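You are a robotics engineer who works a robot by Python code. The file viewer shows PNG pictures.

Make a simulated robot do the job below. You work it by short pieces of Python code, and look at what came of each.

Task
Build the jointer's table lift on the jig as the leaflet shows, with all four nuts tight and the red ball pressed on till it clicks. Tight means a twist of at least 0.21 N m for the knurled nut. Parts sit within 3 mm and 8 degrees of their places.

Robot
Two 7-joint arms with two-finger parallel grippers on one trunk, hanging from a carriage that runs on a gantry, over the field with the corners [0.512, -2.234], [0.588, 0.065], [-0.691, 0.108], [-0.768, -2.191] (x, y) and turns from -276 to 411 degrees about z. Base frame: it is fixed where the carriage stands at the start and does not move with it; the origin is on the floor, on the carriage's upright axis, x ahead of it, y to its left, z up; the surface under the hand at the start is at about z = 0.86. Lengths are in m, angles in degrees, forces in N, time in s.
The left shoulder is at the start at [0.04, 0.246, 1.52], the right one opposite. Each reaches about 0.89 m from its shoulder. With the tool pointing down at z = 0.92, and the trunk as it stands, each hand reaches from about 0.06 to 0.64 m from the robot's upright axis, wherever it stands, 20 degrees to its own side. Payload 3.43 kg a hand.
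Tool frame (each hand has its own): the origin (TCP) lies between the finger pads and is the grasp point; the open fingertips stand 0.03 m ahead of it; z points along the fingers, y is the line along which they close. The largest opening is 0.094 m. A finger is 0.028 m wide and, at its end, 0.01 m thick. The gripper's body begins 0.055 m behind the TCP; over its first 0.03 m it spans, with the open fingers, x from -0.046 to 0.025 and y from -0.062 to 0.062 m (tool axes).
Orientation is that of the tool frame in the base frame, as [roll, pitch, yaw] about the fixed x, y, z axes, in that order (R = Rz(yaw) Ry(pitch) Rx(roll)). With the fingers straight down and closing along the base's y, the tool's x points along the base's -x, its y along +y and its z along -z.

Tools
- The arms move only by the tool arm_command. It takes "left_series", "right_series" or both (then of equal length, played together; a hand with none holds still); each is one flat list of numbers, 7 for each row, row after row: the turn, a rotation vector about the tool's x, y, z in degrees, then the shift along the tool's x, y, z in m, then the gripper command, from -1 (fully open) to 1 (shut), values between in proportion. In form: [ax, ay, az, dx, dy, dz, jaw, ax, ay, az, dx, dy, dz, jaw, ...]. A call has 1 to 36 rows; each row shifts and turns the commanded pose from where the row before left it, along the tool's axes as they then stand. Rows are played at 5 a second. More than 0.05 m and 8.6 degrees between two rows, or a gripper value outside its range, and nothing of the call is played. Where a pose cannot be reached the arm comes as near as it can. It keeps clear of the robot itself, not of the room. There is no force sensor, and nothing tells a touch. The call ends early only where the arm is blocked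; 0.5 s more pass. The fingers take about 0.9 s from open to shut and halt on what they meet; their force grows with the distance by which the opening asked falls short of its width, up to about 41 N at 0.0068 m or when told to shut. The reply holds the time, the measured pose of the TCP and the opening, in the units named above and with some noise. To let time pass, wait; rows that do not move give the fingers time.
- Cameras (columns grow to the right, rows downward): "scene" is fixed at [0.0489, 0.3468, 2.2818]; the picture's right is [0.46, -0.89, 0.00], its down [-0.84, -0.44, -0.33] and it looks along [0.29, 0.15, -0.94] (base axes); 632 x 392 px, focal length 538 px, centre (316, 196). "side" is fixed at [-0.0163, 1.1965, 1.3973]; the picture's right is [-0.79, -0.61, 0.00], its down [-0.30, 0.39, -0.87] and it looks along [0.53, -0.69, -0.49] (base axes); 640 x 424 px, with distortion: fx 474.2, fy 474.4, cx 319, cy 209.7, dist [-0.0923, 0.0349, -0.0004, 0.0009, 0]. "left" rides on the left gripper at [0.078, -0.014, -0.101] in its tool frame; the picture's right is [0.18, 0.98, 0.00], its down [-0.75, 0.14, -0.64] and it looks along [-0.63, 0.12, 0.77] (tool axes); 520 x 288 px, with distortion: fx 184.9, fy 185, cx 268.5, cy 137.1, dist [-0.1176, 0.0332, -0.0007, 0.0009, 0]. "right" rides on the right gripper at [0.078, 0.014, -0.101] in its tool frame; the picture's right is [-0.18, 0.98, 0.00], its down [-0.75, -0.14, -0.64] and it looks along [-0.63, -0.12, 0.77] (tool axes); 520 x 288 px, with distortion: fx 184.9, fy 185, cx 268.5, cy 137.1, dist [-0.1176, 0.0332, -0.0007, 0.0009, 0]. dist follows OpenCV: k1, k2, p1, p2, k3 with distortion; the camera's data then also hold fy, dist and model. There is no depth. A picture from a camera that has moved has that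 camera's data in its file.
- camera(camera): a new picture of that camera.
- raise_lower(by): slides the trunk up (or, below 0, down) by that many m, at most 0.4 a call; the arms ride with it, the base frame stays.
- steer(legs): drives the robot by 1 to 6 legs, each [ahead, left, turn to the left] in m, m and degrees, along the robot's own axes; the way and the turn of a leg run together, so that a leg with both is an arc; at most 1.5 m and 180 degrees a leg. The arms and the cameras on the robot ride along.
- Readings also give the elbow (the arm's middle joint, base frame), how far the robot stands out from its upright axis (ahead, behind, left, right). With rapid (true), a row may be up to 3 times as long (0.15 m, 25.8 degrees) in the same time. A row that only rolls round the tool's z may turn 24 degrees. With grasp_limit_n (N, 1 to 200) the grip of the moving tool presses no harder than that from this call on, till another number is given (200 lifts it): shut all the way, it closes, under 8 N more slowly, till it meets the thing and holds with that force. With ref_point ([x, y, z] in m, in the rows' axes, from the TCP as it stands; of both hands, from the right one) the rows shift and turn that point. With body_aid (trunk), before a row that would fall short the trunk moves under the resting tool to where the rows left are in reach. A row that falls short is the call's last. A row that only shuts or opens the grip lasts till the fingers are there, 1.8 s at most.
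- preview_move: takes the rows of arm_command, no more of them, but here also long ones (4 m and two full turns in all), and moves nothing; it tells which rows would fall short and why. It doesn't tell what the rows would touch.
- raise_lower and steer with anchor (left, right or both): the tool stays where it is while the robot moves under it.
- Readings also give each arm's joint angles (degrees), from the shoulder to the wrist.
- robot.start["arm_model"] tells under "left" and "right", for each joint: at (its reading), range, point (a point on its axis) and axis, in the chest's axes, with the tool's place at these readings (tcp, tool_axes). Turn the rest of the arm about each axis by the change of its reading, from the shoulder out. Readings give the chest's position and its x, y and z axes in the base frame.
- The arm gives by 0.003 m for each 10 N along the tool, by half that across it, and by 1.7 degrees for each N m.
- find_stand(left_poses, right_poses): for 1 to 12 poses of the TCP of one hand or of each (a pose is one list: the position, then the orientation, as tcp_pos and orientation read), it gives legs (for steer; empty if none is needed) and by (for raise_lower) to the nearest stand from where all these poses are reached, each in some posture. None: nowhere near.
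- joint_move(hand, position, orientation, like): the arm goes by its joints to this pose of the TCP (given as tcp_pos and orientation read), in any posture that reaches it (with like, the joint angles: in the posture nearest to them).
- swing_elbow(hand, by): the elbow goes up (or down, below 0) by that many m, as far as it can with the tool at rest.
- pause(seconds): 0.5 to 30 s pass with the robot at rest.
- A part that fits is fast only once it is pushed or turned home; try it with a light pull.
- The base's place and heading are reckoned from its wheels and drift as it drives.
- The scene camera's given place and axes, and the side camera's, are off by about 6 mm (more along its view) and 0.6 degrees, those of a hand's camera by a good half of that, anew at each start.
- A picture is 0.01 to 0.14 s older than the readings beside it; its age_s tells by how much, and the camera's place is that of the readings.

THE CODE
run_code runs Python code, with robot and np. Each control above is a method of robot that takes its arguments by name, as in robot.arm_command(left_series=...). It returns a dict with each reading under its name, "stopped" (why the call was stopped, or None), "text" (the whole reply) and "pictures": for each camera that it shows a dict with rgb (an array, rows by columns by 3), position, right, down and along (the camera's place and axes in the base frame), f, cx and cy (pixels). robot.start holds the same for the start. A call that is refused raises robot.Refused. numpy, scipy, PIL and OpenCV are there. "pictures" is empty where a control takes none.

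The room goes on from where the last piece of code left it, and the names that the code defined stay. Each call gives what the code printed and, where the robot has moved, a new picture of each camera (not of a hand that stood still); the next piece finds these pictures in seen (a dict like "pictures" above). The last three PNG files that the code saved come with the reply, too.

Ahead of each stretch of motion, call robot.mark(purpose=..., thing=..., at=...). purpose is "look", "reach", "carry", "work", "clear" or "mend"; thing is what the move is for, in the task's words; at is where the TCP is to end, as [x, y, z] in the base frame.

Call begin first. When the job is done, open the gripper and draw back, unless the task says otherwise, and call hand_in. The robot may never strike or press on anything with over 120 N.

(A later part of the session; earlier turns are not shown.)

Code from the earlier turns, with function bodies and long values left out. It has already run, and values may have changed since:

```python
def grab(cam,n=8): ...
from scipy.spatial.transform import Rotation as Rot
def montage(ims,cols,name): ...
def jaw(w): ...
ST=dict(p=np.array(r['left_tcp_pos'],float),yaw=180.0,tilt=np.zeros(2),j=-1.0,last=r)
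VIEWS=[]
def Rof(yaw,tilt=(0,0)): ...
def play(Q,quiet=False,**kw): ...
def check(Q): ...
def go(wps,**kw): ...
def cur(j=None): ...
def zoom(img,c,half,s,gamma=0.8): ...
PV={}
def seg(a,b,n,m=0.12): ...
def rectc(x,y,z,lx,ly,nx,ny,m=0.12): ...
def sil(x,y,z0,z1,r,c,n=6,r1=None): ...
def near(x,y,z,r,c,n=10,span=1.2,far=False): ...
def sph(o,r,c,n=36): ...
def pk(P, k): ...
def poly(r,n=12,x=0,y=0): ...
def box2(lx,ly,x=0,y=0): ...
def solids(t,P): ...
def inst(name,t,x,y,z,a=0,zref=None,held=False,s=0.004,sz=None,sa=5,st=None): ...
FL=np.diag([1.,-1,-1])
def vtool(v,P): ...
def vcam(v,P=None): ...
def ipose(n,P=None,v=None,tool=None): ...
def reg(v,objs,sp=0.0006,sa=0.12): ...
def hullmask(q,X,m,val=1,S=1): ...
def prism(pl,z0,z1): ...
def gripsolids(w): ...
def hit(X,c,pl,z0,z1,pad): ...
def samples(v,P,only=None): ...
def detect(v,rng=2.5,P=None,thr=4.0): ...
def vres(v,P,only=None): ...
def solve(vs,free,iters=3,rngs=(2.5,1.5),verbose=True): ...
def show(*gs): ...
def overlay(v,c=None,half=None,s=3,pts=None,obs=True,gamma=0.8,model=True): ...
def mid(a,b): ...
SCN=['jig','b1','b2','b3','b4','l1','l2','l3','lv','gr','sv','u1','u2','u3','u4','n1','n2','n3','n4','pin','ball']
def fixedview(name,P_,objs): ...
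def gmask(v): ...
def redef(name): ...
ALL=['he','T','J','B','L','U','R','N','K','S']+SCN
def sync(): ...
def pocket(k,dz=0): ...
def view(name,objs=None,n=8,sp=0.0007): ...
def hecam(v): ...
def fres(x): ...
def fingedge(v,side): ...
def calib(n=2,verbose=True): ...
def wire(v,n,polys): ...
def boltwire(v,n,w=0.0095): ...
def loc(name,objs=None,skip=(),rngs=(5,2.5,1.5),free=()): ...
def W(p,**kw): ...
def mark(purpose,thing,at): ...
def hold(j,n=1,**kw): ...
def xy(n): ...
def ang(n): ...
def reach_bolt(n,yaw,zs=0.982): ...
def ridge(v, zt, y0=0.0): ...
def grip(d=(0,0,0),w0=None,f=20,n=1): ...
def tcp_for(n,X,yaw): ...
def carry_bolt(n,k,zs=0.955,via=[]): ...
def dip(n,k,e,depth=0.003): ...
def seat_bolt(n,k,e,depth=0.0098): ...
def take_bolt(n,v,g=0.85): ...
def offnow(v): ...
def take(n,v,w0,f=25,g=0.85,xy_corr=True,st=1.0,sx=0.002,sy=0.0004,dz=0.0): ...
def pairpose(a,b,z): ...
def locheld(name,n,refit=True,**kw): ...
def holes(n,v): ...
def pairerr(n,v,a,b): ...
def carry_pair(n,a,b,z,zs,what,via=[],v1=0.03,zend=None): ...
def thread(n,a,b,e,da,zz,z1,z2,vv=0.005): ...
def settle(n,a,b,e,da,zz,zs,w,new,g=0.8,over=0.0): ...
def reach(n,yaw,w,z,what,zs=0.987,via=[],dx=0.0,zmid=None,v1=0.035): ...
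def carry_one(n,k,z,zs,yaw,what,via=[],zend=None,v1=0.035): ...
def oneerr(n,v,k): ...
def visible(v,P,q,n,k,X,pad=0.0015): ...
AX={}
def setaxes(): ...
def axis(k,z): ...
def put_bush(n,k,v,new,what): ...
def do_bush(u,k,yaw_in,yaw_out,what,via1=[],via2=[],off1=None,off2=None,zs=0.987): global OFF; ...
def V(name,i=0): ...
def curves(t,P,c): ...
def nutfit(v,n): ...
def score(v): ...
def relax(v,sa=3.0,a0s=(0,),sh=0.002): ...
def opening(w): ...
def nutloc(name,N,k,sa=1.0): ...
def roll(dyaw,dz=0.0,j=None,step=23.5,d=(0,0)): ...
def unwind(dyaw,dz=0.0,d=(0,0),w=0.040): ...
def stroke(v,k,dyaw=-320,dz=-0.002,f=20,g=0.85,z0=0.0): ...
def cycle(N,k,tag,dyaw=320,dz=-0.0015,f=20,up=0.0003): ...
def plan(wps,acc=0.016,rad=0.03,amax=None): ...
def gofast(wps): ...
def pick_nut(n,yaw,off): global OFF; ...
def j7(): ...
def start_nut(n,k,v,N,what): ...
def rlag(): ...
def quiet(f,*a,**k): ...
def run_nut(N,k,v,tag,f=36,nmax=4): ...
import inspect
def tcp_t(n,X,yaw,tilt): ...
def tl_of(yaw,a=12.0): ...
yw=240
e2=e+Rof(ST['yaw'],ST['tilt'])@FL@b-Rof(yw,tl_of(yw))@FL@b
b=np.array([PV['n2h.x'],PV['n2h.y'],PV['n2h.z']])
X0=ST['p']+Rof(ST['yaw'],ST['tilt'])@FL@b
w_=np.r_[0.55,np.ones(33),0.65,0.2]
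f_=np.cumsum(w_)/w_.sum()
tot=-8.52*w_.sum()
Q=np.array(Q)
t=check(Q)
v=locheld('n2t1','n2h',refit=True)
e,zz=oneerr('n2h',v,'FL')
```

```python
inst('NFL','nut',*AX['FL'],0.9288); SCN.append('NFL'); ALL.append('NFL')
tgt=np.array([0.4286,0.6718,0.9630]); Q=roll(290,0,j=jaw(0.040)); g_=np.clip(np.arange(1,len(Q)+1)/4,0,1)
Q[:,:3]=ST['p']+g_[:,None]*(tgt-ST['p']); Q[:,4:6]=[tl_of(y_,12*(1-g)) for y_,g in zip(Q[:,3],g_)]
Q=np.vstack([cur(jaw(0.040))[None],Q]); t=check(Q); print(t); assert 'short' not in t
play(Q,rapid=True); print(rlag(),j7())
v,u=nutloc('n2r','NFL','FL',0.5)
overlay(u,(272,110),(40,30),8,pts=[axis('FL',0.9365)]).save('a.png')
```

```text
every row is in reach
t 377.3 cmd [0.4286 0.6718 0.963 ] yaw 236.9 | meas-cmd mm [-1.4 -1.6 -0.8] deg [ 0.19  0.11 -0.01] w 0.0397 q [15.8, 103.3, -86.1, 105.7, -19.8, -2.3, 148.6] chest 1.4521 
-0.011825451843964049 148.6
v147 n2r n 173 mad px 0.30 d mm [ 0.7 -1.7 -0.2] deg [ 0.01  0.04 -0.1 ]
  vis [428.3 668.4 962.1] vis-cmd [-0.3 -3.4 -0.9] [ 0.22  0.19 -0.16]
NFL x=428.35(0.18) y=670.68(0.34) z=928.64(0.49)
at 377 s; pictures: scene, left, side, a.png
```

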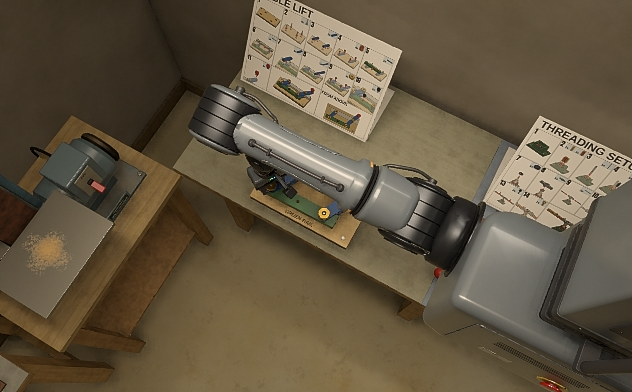

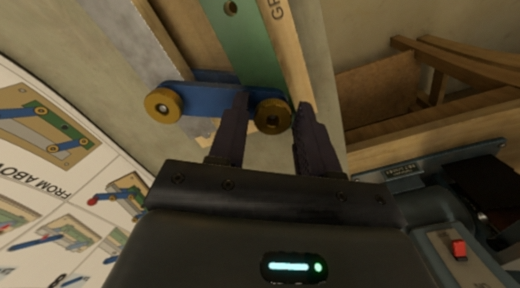

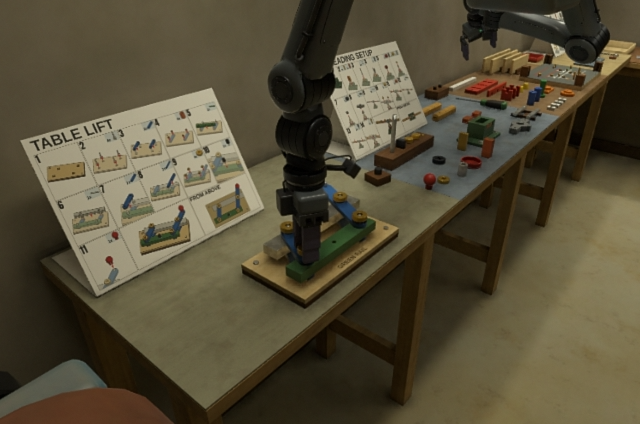

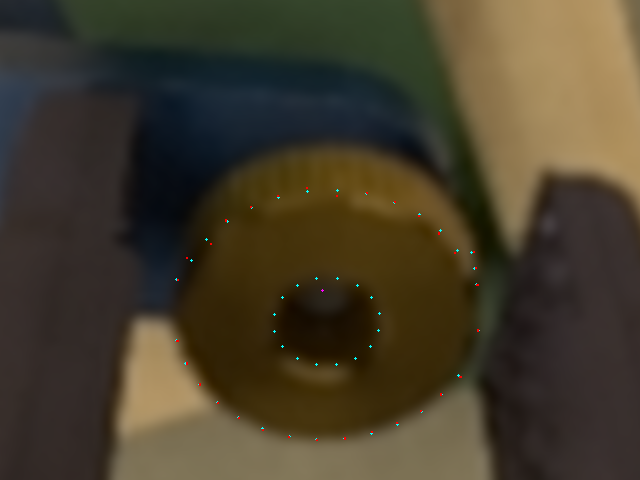

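```python
l0=rlag(); stroke(v,'FL',-312,-312/360*0.0014,36); print(l0,rlag())
v,u=nutloc('n2t2','NFL','FL',0.6)
v=run_nut('NFL','FL',v,'n2',nmax=2)
```

```text
t 381.6 cmd [0.4289 0.6736 0.9618] yaw -75.1 | meas-cmd mm [-0.2 -2.4 -3. ] deg [-0.26 -0.17 -0.01] w 0.0288 q [-17.2, 105.5, -62.2, 105.4, -9.4, -0.3, -157.8] chest 1.451 
-0.011825451843964049 -0.011738170150515082
v148 n2t2 n 142 mad px 0.33 d mm [ 0.8 -1.   0. ] deg [-0.04  0.12  0.28]
  vis [428.8 670.3 959.2] vis-cmd [-0.1 -3.3 -2.5] [-0.25 -0.03  0.22]
NFL x=428.63(0.31) y=670.54(0.35) z=927.65(0.55)
t 390 turn 315 tcp 964.1->962.1 nut 927.8->926.6 off [1.3 0.4] lag read 0.29->-0.01 vis 0.02 w 0.0284 q [-19.1, 106.2, -60.7, 105.8, -9.2, -0.3, -157.1]
t 399 turn 314 tcp 960.5->959.3 nut 926.4->924.7 off [-1.3 -1.1] lag read -0.01->0.19 vis 0.39 w 0.0291 q [-17.3, 104.9, -61.8, 105.2, -10.0, -0.9, -157.8]
at 399 s; pictures: scene, left, side, a.png
```

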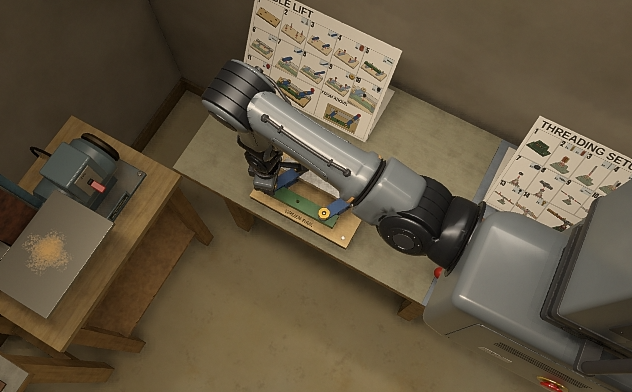

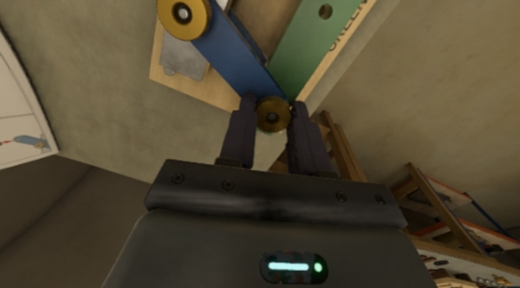

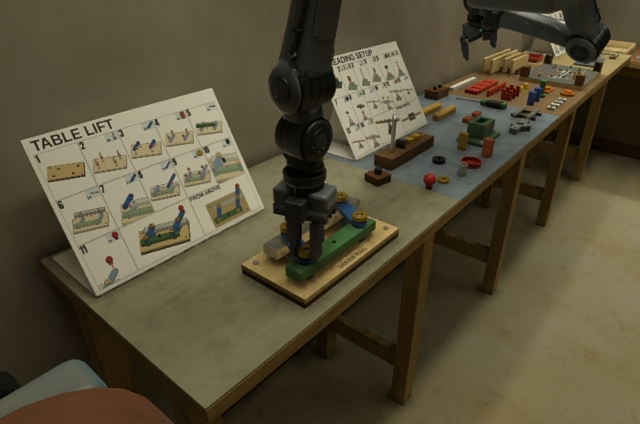

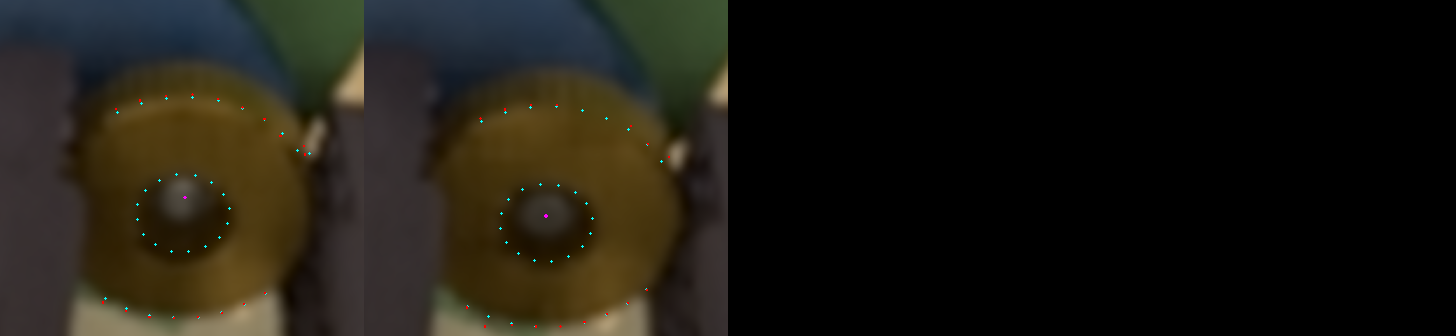

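```python
v=run_nut('NFL','FL',v,'n2',nmax=1)
print(rlag())
```

```text
t 408 turn 315 tcp 957.7->956.7 nut 925.0->923.7 off [-0.1  0.8] lag read -0.01->0.69 vis 1.29 w 0.0285 q [-18.6, 104.8, -60.8, 104.9, -9.7, -0.6, -157.0]
0.6879999999999572
at 408 s; pictures: scene, side, a.png
```

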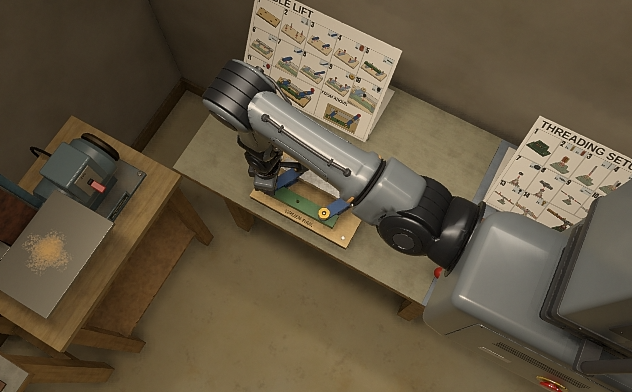

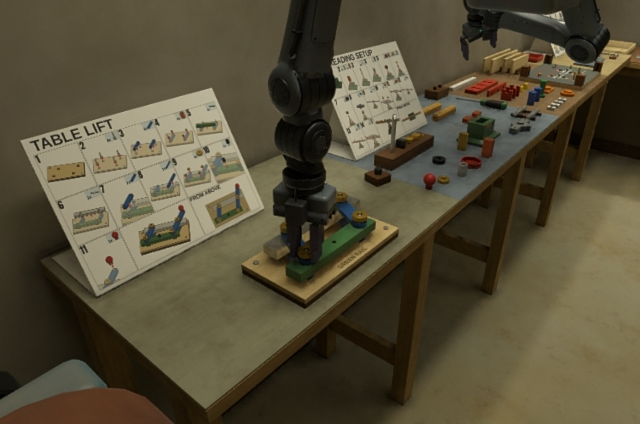

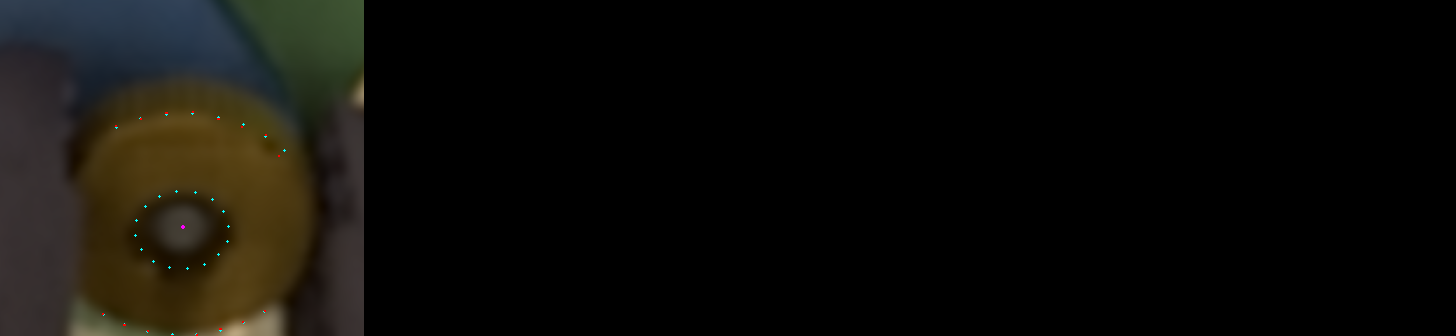

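```python
gs=grab('side',12); gc=grab('scene',12)
zoom(gs['rgb'],(410,160),(70,55),8).save('a.png')
print([(i,w['name']) for i,w in enumerate(VIEWS)])
zoom(gc['rgb'],(440,230),(70,70),6).save('b.png')
```

```text
[(0, 'top'), (1, 'b1hover'), (2, 'b1pre'), (3, 'b1grip'), (4, 'b1over'), (5, 'b1over2'), (6, 'b1over3'), (7, 'b1over4'), (8, 'b1in1'), (9, 'b1in2'), (10, 'b1rel'), (11, 'b2pre'), (12, 'b2grip'), (13, 'b2hover'), (14, 'b2hin'), (15, 'b2hseat'), (16, 'b2hrel'), (17, 'b3pre'), (18, 'b3grip'), (19, 'b3hover'), (20, 'b3hin'), (21, 'b3hseat'), (22, 'b3hrel'), (23, 'b4pre'), (24, 'b4grip'), (25, 'b4hover'), (26, 'b4hin'), (27, 'b4hseat'), (28, 'b4hrel'), (29, 'l1hover'), (30, 'l1pre'), (31, 'l1grip'), (32, 'l1hover'), (33, 'l1hon'), (34, 'l1hseat'), (35, 'l1hrel'), (36, 'l2pre'), (37, 'l2grip'), (38, 'l2hover'), (39, 'l2hon'), (40, 'l2hseat'), (41, 'l2hrel'), (42, 'u1pre'), (43, 'u1grip'), (44, 'u1hover'), (45, 'u1hon'), (46, 'u1hseat'), (47, 'u1hrel'), (48, 'u2pre'), (49, 'u2grip'), (50, 'u2hover'), (51, 'u2hon'), (52, 'u2hseat'), (53, 'u2hrel'), (54, 'u3pre'), (55, 'u3grip'), (56, 'u3hover'), (57, 'u3hon'), (58, 'u3hseat'), (59, 'u3hrel'), (60, 'u4pre'), (61, 'u4grip'), (62, 'u4hover'), (63, 'u4hon'), (64, 'u4hseat'), (65, 'u4hrel'), (66, 'grhover'), (67, 'grpre'), (68, 'grgrip'), (69, 'grhover'), (70, 'grhon'), (71, 'grh2'), (72, 'grh3'), (73, 'grhseat'), (74, 'grhrel'), (75, 'svpre'), (76, 'svgrip'), (77, 'svhover'), (78, 'svhon'), (79, 'svh3'), (80, 'svhseat'), (81, 'svhrel'), (82, 'l3pre'), (83, 'l3grip'), (84, 'l3hover'), (85, 'l3hon'), (86, 'l3hseat'), (87, 'l3hrel'), (88, 'lvpre'), (89, 'lvgrip'), (90, 'lvhover'), (91, 'lvhon'), (92, 'lvhseat'), (93, 'lvhrel'), (94, 'n4pre'), (95, 'n4grip'), (96, 'n4hover'), (97, 'n4on'), (98, 'n4t1'), (99, 'n4r1'), (100, 'n4t2'),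 (101, 'n4_3r'), (102, 'n4_3t'), (103, 'n4_4r'), (104, 'n4_4t'), (105, 'n4_5r'), (106, 'n4_5t'), (107, 'n4_6r'), (108, 'n4_6t'), (109, 'n1hover'), (110, 'n1pre'), (111, 'n1grip'), (112, 'n1hover'), (113, 'n1hon'), (114, 'n1ht1'), (115, 'n1r'), (116, 'n1t'), (117, 'n1r'), (118, 'n1t'), (119, 'n1r'), (120, 'n1t'), (121, 'n1r'), (122, 'n1t'), (123, 'n3hover'), (124, 'n3pre'), (125, 'n3grip'), (126, 'n3hover'), (127, 'n3hon'), (128, 'n3ht1'), (129, 'n3r'), (130, 'n3t'), (131, 'n3r'), (132, 'n3t'), (133, 'n3r'), (134, 'n3t'), (135, 'n3r'), (136, 'n3t'), (137, 'n3r'), (138, 'n3t'), (139, 'n3test'), (140, 'n2hover'), (141, 'n2pre'), (142, 'n2grip'), (143, 'n2over'), (144, 'n2on'), (145, 'n2t1'), (146, 'n2r'), (147, 'n2t2'), (148, 'n2r'), (149, 'n2t'), (150, 'n2r'), (151, 'n2t'), (152, 'n2r'), (153, 'n2t')]
at 408 s; pictures: a.png, b.png
```

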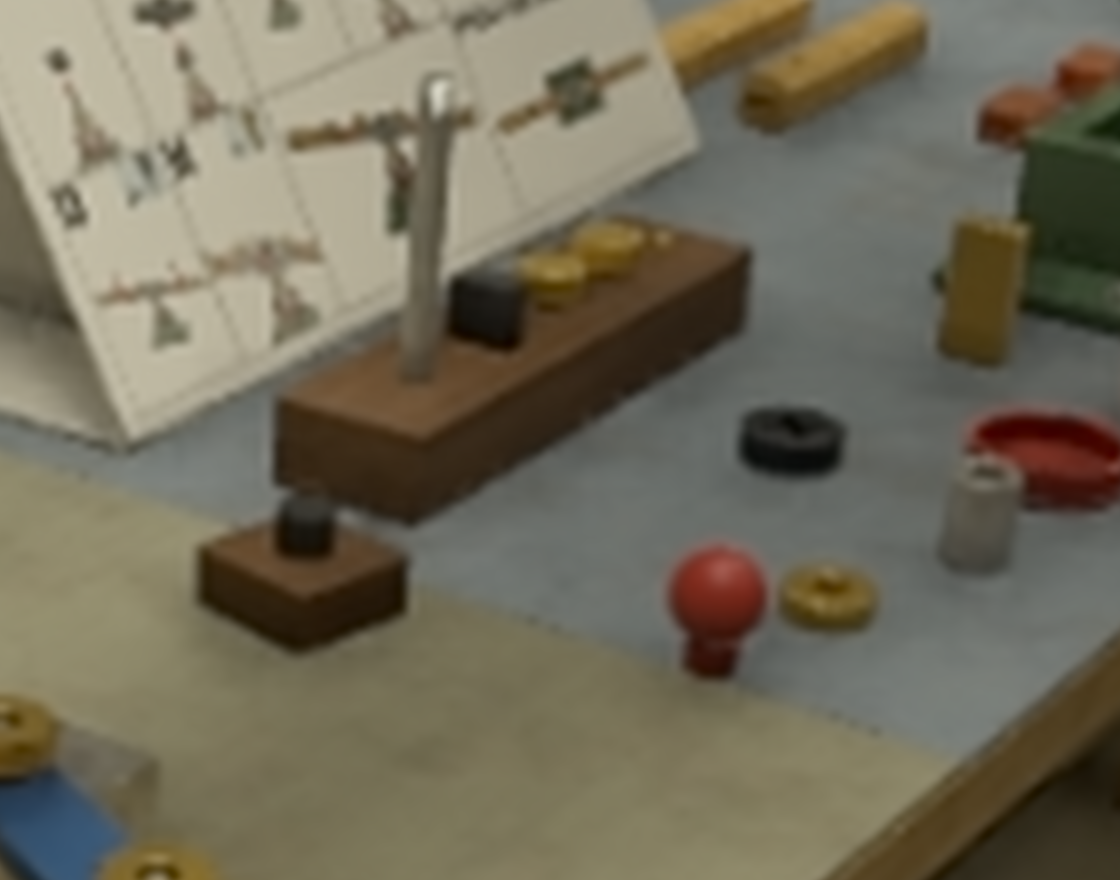

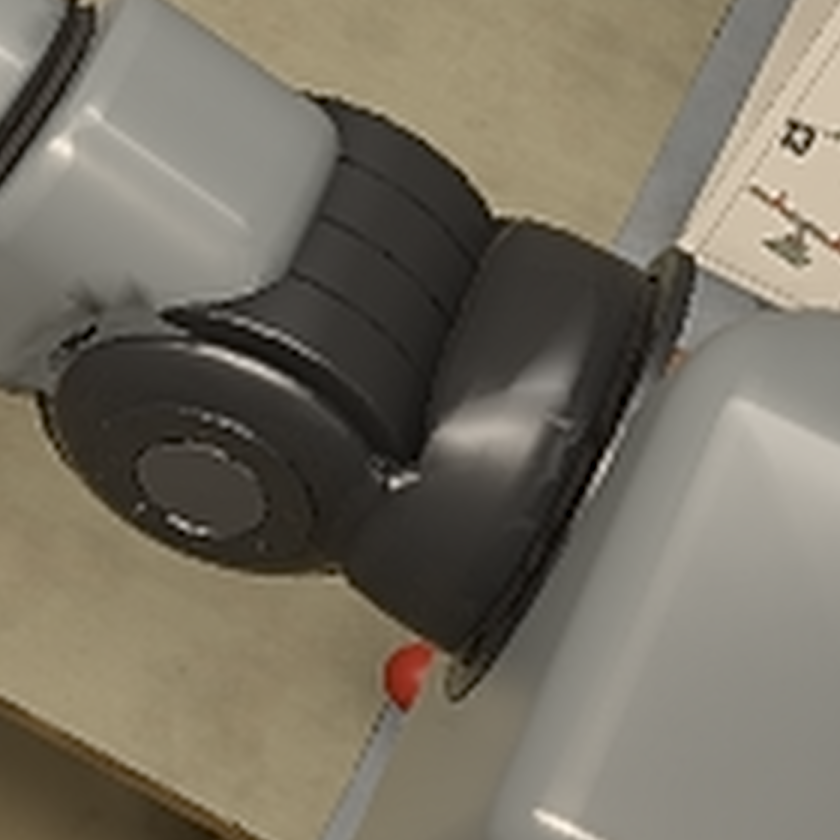

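```python
zoom(gs['rgb'],(150,200),(125,110),5).save('a.png')
zoom(gc['rgb'],(320,80),(90,75),6).save('b.png')
w=VIEWS[146]; zoom(w['rgb'],(80,200),(90,85),6).rotate(180).save('c.png')
```

```text
at 408 s; pictures: a.png, b.png, c.png
```

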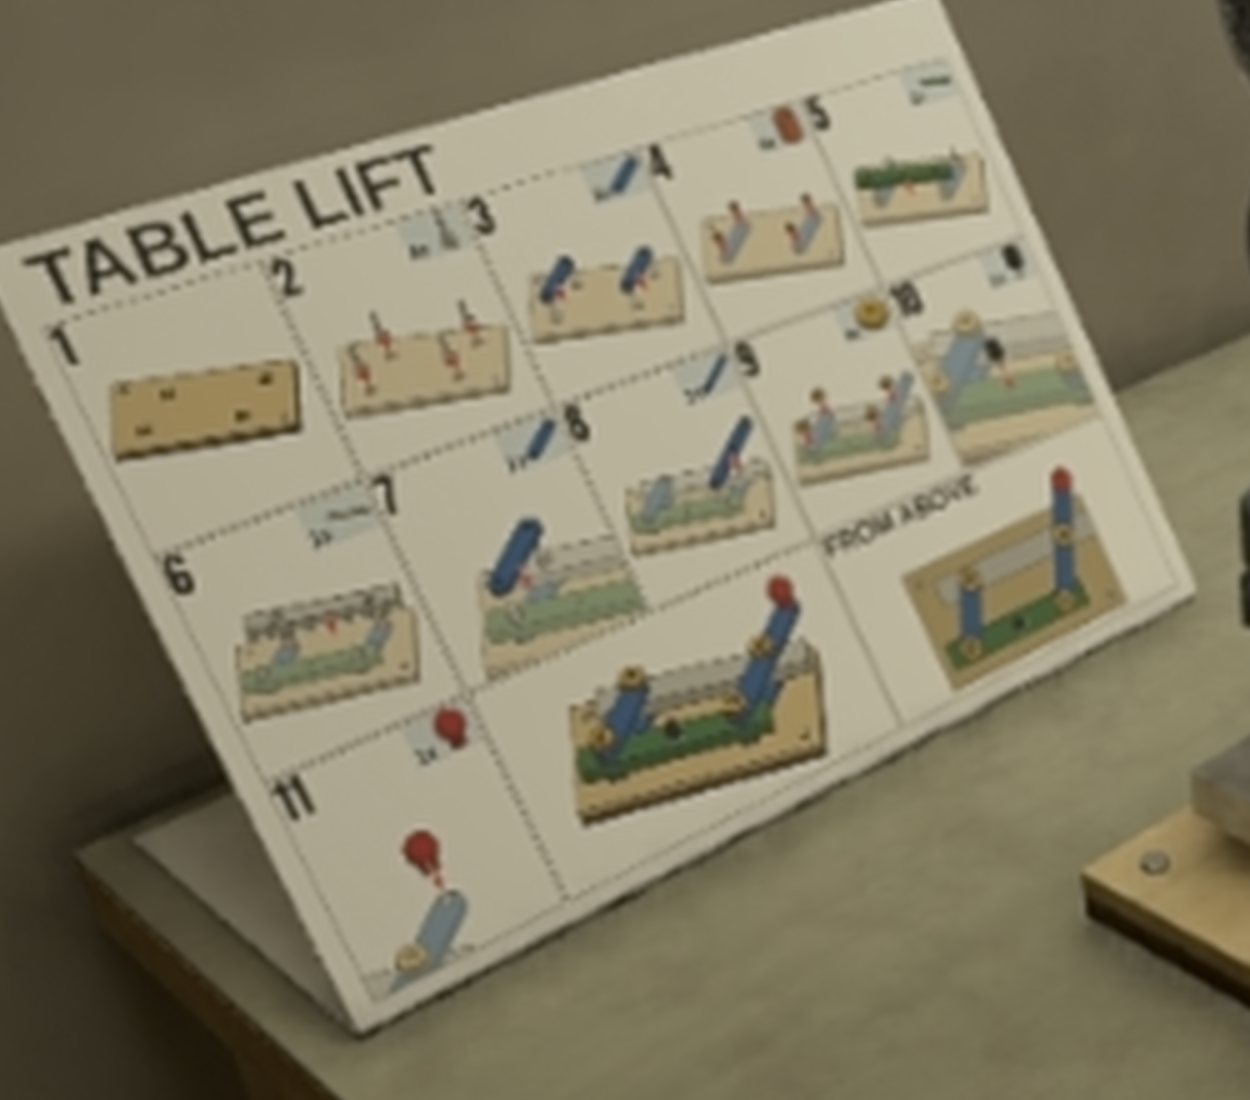

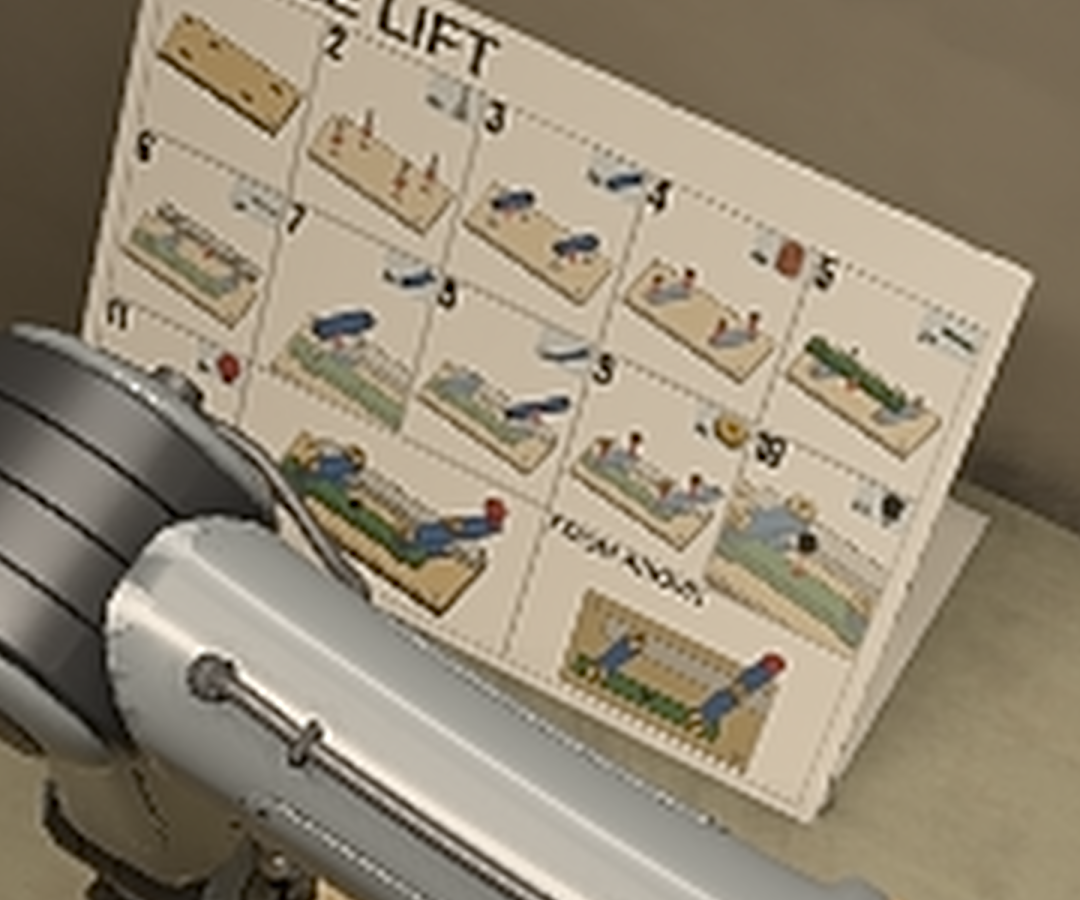

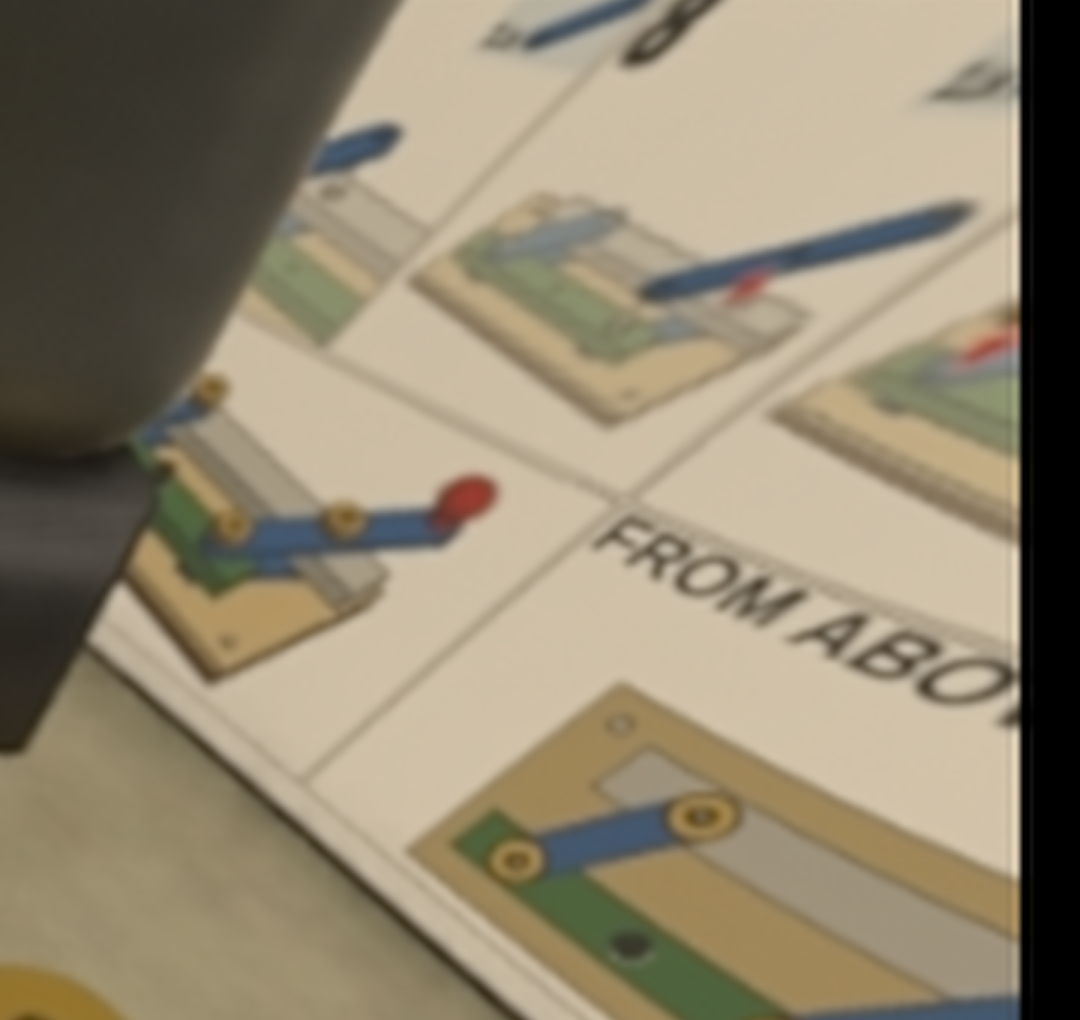

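```python
mark('clear','fourth nut',[*AX['FL'],0.99]); hold(jaw(0.040)); print('lag after opening',rlag())
OFF=np.array([0,-0.0025,0]); t=xy('pin'); mark('reach','black pin',[*t,0.9138])
gofast([dict(z=0.992,v=0.035,r=0.012),W([0.53,0.45,0.99],yaw=30,r=0.06),W([t[0],t[1]+0.01,0.975],yaw=90,r=0.035),W([*t,0.940],v=0.025)])
v=loc('pinhover'); solve([v],[v['id'],'pin'],iters=2,rngs=(3,2,1.5),verbose=False); show('pin'); tp,tR=vtool(v,PV); print('in tool',tR.T@(ipose('pin')[0]-tp)*1000)
overlay(v,(272,100),(60,42),8).save('a.png')
```

```text
t 408.8 cmd [0.4288 0.6737 0.9589] yaw -75.1 | meas-cmd mm [-1.2 -2.8 -1.1] deg [0.1  0.03 0.19] w 0.0402 q [-18.7, 104.8, -60.7, 104.9, -9.6, -0.6, -157.5] chest 1.452 
lag after opening 0.18799995227654046
17 rows every row is in reach
t 412.7 cmd [0.5595 0.22   0.94  ] yaw 90.0 | meas-cmd mm [-2.3  0.4 -0.7] deg [0.2 0.  0.1] w 0.0402 q [50.1, 38.6, -96.4, 116.5, -74.0, -41.6, 73.8] chest 1.4524 
v155 pinhover n 76 mad px 0.20 d mm [ 1.9 -0.7 -0.6] deg [-0.01 -0.06  0.04]
  vis [559.7 220.  939.2] vis-cmd [ 0.2 -0.  -0.8] [ 0.21 -0.01  0.13]
pin x=559.17(0.38) y=217.90(0.71) z=881.14(1.20)
in tool [-2.1425 -0.3475 57.8215]
at 413 s; pictures: scene, left, side, a.png
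```

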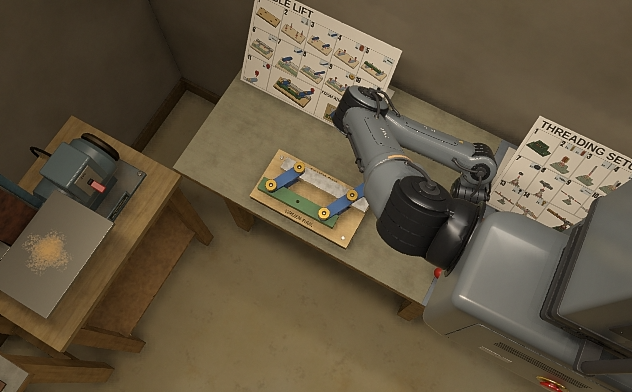

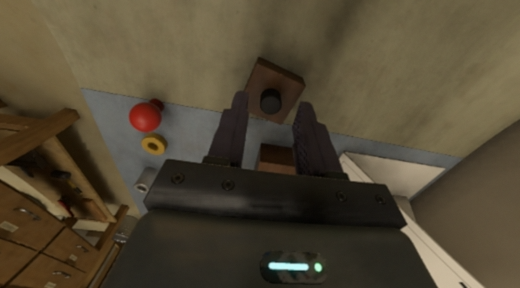

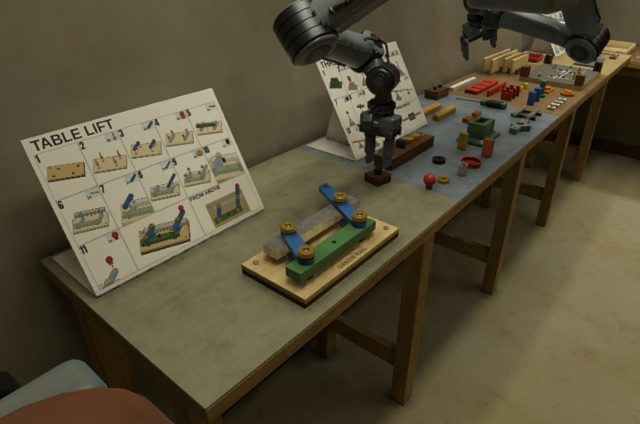

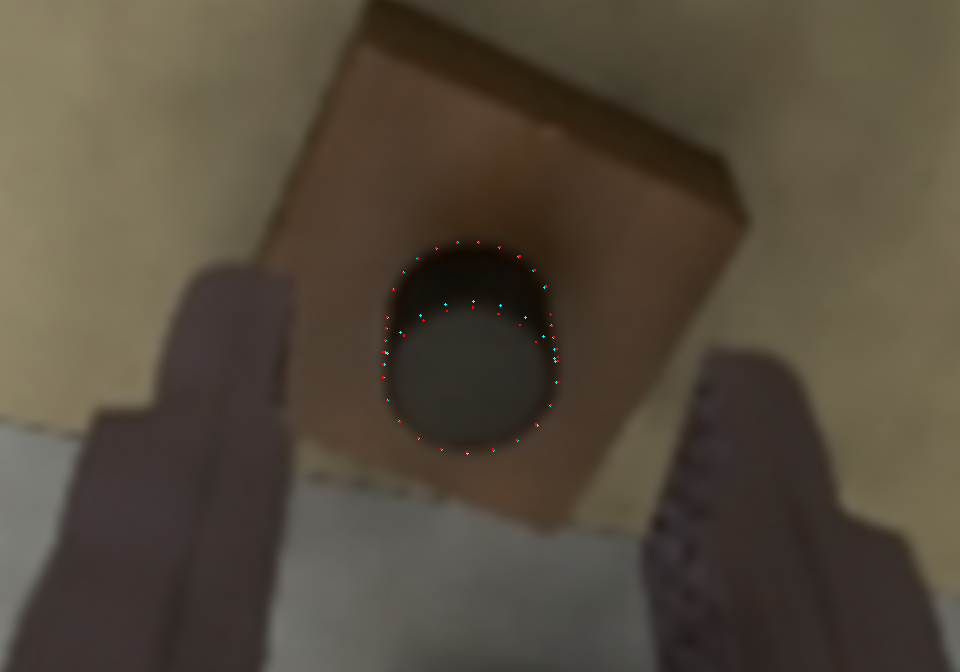

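```python
d=np.array([0.5593,0.2177,0.9146])-tp
go([dict(d=[d[0],d[1],d[2]*0.55],v=0.015,r=0.003),dict(d=[0,0,d[2]*0.45],v=0.007,w=0.034)])
v=loc('pinpre'); solve([v],[v['id'],'pin'],iters=2,rngs=(3,2,1.5),verbose=False); show('pin'); tp,tR=vtool(v,PV); b=tR.T@(ipose('pin')[0]-tp); print('in tool',b*1000)
assert abs(b[0])<0.003 and abs(b[1])<0.003 and 0.031<b[2]<0.037
vg=take('pin',v,0.026,f=20,st=0.5,g=0.75,dz=float(np.clip(0.0335-b[2],-0.0015,0.001)))
overlay(vg,(272,110),(40,30),10).save('a.png')
```

```text
t 413.9 cmd [0.5593 0.2179 0.9156] yaw 90.0 | meas-cmd mm [ 1.1 -1.8  0.3] deg [0.2 0.  0.2] w 0.0343 q [48.0, 37.6, -97.0, 112.0, -69.5, -42.7, 68.8] chest 1.4523 
v156 pinpre n 76 mad px 0.19 d mm [ 0.7  0.4 -1. ] deg [ 0.01 -0.03  0.02]
  vis [560.5 216.6 914.2] vis-cmd [ 1.1 -1.3 -1.4] [0.23 0.   0.24]
pin x=559.05(0.38) y=217.55(0.67) z=880.86(0.97)
in tool [ 1.0261 -1.3001 33.2589]
t 415.4 cmd [0.5584 0.2187 0.9159] yaw 90.0 | meas-cmd mm [ 0.7 -0.5 -0.9] deg [0.1 0.  0.2] w 0.0186 q [47.8, 37.9, -97.1, 112.4, -69.3, -42.8, 68.7] chest 1.4523 
v157 pingrip n 36 mad px 0.18 d mm [ 1.1 -0.7 -0.8] deg [ 0.01 -0.05  0.05]
before [ -0.2036  -0.065  -33.4807] w 0.0186
pinh x=-0.20(2.00) y=0.00(0.40) z=-33.48(0.50) u=0.00(0.50) v=0.00(0.50)
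at 415 s; pictures: scene, left, side, a.png
```

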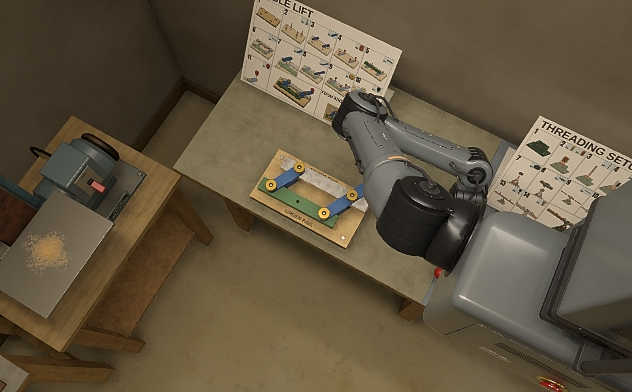

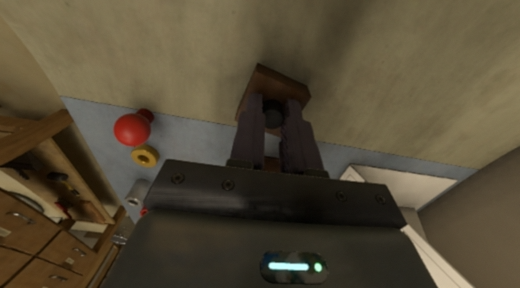

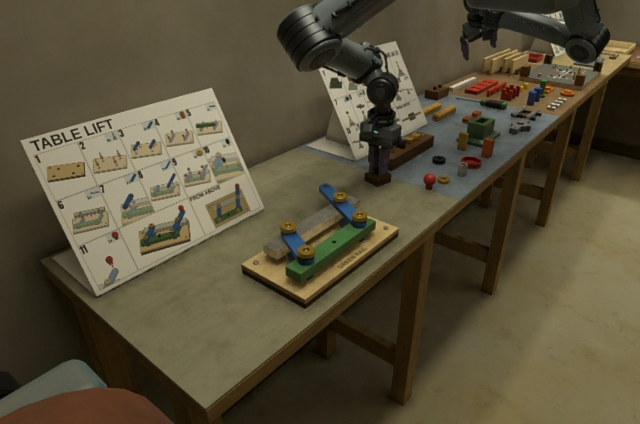

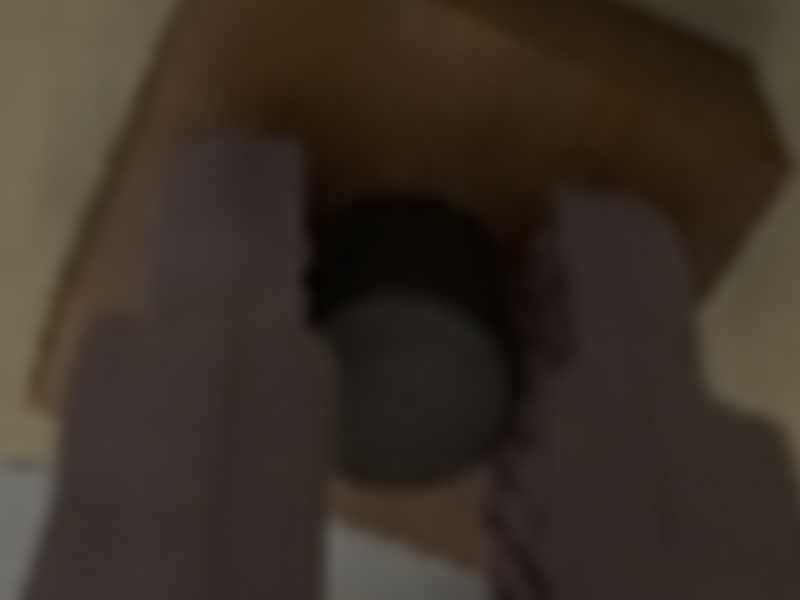

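```python
AX['C']=np.array([0.4272,0.5905]) if not isinstance(AX['FL'],tuple) else (0.4272,0.5905)
mark('carry','black pin',[0.4272,0.5905,0.9465])
go([dict(d=[0,0,0.02],v=0.008,r=0.002),dict(d=[0,0,0.03],v=0.02)])
v=loc('pinup',objs=SCN+['pinh']); gs=grab('side',12)
zoom(gs['rgb'],(378,162),(30,30),14).save('a.png'); zoom(v['rgb'],(272,100),(40,34),10,gamma=0.6).save('b.png')
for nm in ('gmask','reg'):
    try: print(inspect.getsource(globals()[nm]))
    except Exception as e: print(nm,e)
```

```text
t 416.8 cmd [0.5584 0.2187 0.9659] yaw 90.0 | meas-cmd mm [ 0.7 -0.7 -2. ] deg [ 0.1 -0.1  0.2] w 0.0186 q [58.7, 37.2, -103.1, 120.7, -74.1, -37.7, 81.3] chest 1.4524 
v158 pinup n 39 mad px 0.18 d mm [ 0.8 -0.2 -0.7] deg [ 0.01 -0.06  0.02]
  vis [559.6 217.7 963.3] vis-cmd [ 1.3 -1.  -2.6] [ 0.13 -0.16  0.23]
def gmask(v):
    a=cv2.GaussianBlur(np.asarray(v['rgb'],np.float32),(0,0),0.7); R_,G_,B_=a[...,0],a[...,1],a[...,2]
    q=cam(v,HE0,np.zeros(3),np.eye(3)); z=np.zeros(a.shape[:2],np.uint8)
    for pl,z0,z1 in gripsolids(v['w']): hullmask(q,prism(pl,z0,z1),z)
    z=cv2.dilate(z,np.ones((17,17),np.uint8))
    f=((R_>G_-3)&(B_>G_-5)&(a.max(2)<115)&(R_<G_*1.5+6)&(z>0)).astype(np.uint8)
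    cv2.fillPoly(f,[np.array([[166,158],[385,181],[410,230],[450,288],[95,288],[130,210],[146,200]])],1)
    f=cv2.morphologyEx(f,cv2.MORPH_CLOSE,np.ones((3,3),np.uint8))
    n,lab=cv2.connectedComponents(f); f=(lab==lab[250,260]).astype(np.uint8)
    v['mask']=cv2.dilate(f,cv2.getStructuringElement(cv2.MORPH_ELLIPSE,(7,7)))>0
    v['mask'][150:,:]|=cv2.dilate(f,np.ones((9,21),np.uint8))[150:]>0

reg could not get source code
at 417 s; pictures: scene, left, side, a.png, b.png
```

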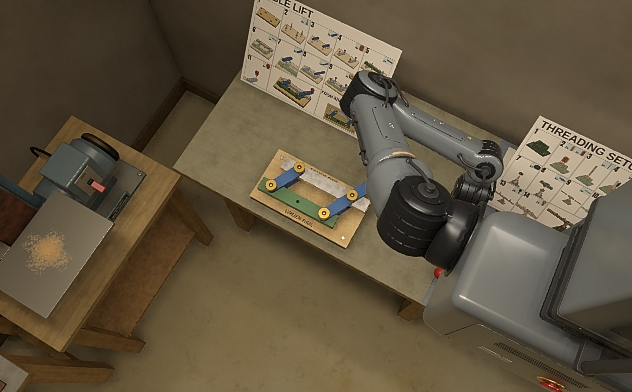

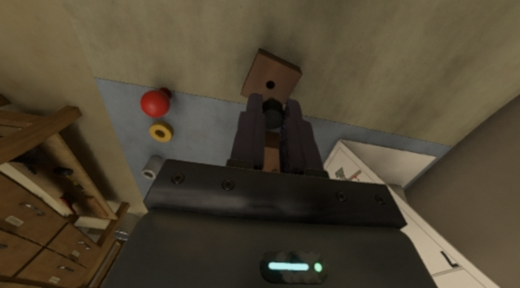

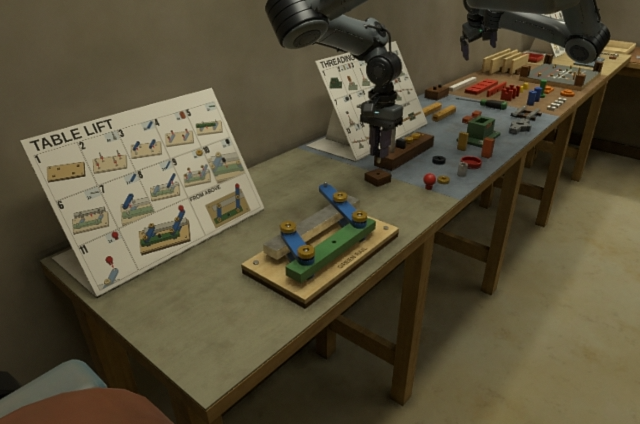

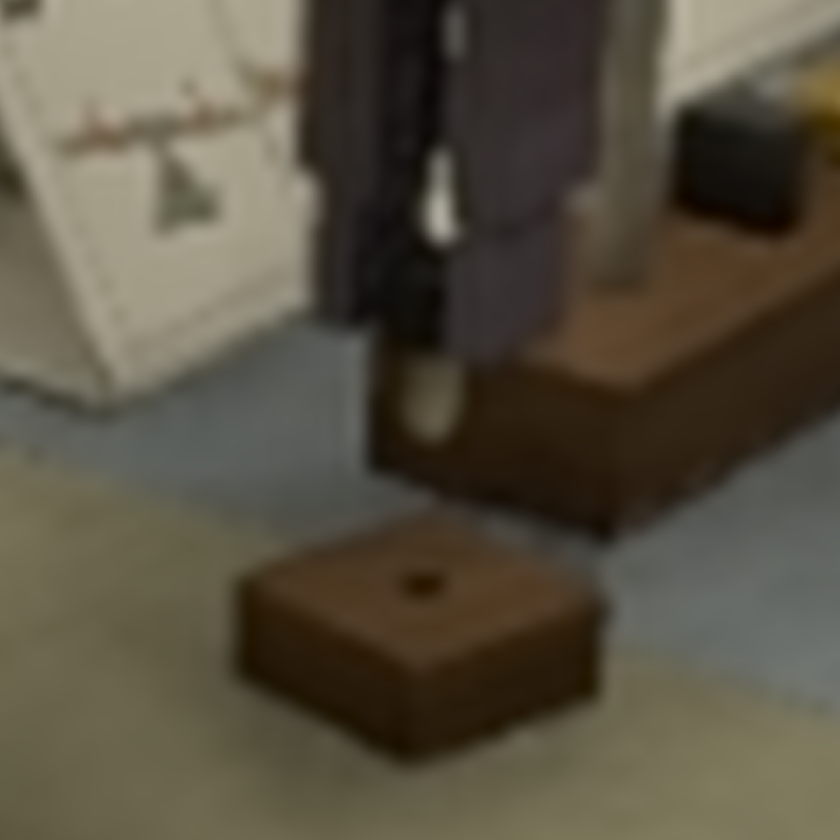

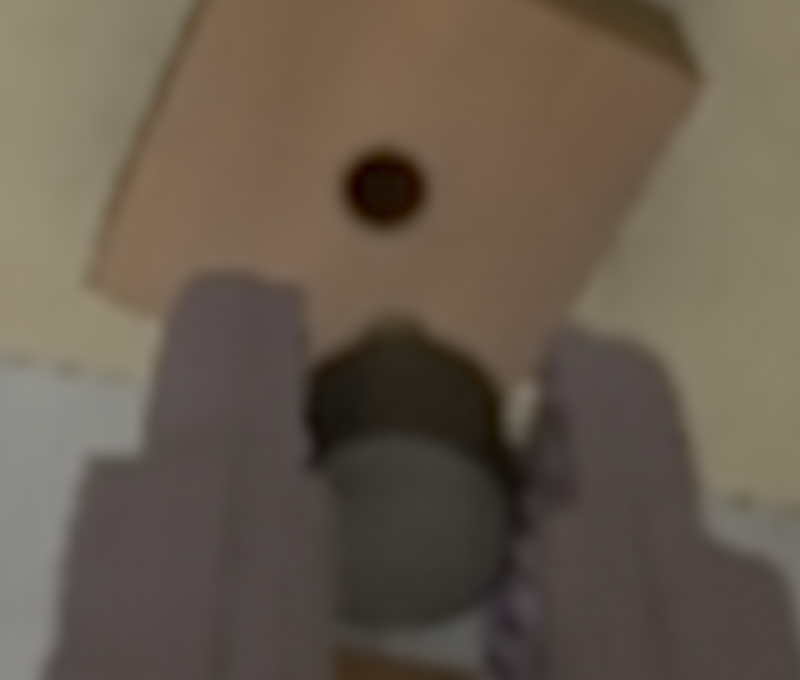

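```python
def unmask(v,x0=263,x1=281,y0=90,y1=133): v['mask'][y0:y1,x0:x1]=False
unmask(v); solve([v],['pinh'],iters=2,rngs=(3,2,1.5)); show('pinh')
ims=[overlay(v,(272,110),(30,30),10)]
OFF=np.array([0,-0.002,-0.0005]); t=tcp_for('pinh',np.r_[AX['C'],0.9375],90); print(t)
go([W([0.55,0.25,1.003],v=0.035,r=0.025),W([0.47,0.45,1.003],r=0.06),W([*t[:2],1.003],v=0.04,r=0.012),W(t,v=0.008)])
v=loc('pinover',objs=SCN+['pinh']); unmask(v); solve([v],[v['id'],'pinh'],iters=2,rngs=(2,1.5),verbose=False); show('pinh'); e,zz=oneerr('pinh',v,'C')
A=ipose('pinh',PV,v)[0]
ims.append(overlay(v,(272,105),(30,30),10,pts=[np.r_[AX['C'],0.913],A-[0,0,0.020]])); ims.append(zoom(v['rgb'],(272,105),(30,30),10,gamma=0.6)); montage(ims,3,'a.png')
gs=grab('side',12); zoom(gs['rgb'],(333,228),(25,25),16).save('b.png')
```

```text
v158 pinup n 53 mad px 0.18 d mm [ 0.8 -0.2 -0.7] deg [ 0.01 -0.06  0.02]
pinh x=-0.40(0.33) y=-0.05(0.24) z=-33.48(0.46) u=0.05(0.49) v=-0.19(0.49)
[0.4272 0.5909 0.971 ]
t 420.4 cmd [0.4272 0.5929 0.9715] yaw 90.0 | meas-cmd mm [ 0.  -1.6 -1.4] deg [0.1 0.  0.2] w 0.0186 q [54.9, 105.3, -116.2, 117.9, -30.5, -15.7, 1.5] chest 1.4549 
v159 pinover n 202 mad px 0.40 d mm [ 1.2  0.6 -0.6] deg [0.01 0.04 0.08]
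  vis [427.7 591.4 969.3] vis-cmd [ 0.5 -1.5 -2.2] [0.17 0.09 0.3 ]
pinh x=-0.52(0.32) y=-0.04(0.25) z=-33.62(0.47) u=0.01(0.50) v=-0.11(0.48)
err C [-0.5 -0.5] z 0.9356
at 420 s; pictures: scene, left, side, a.png, b.png
```

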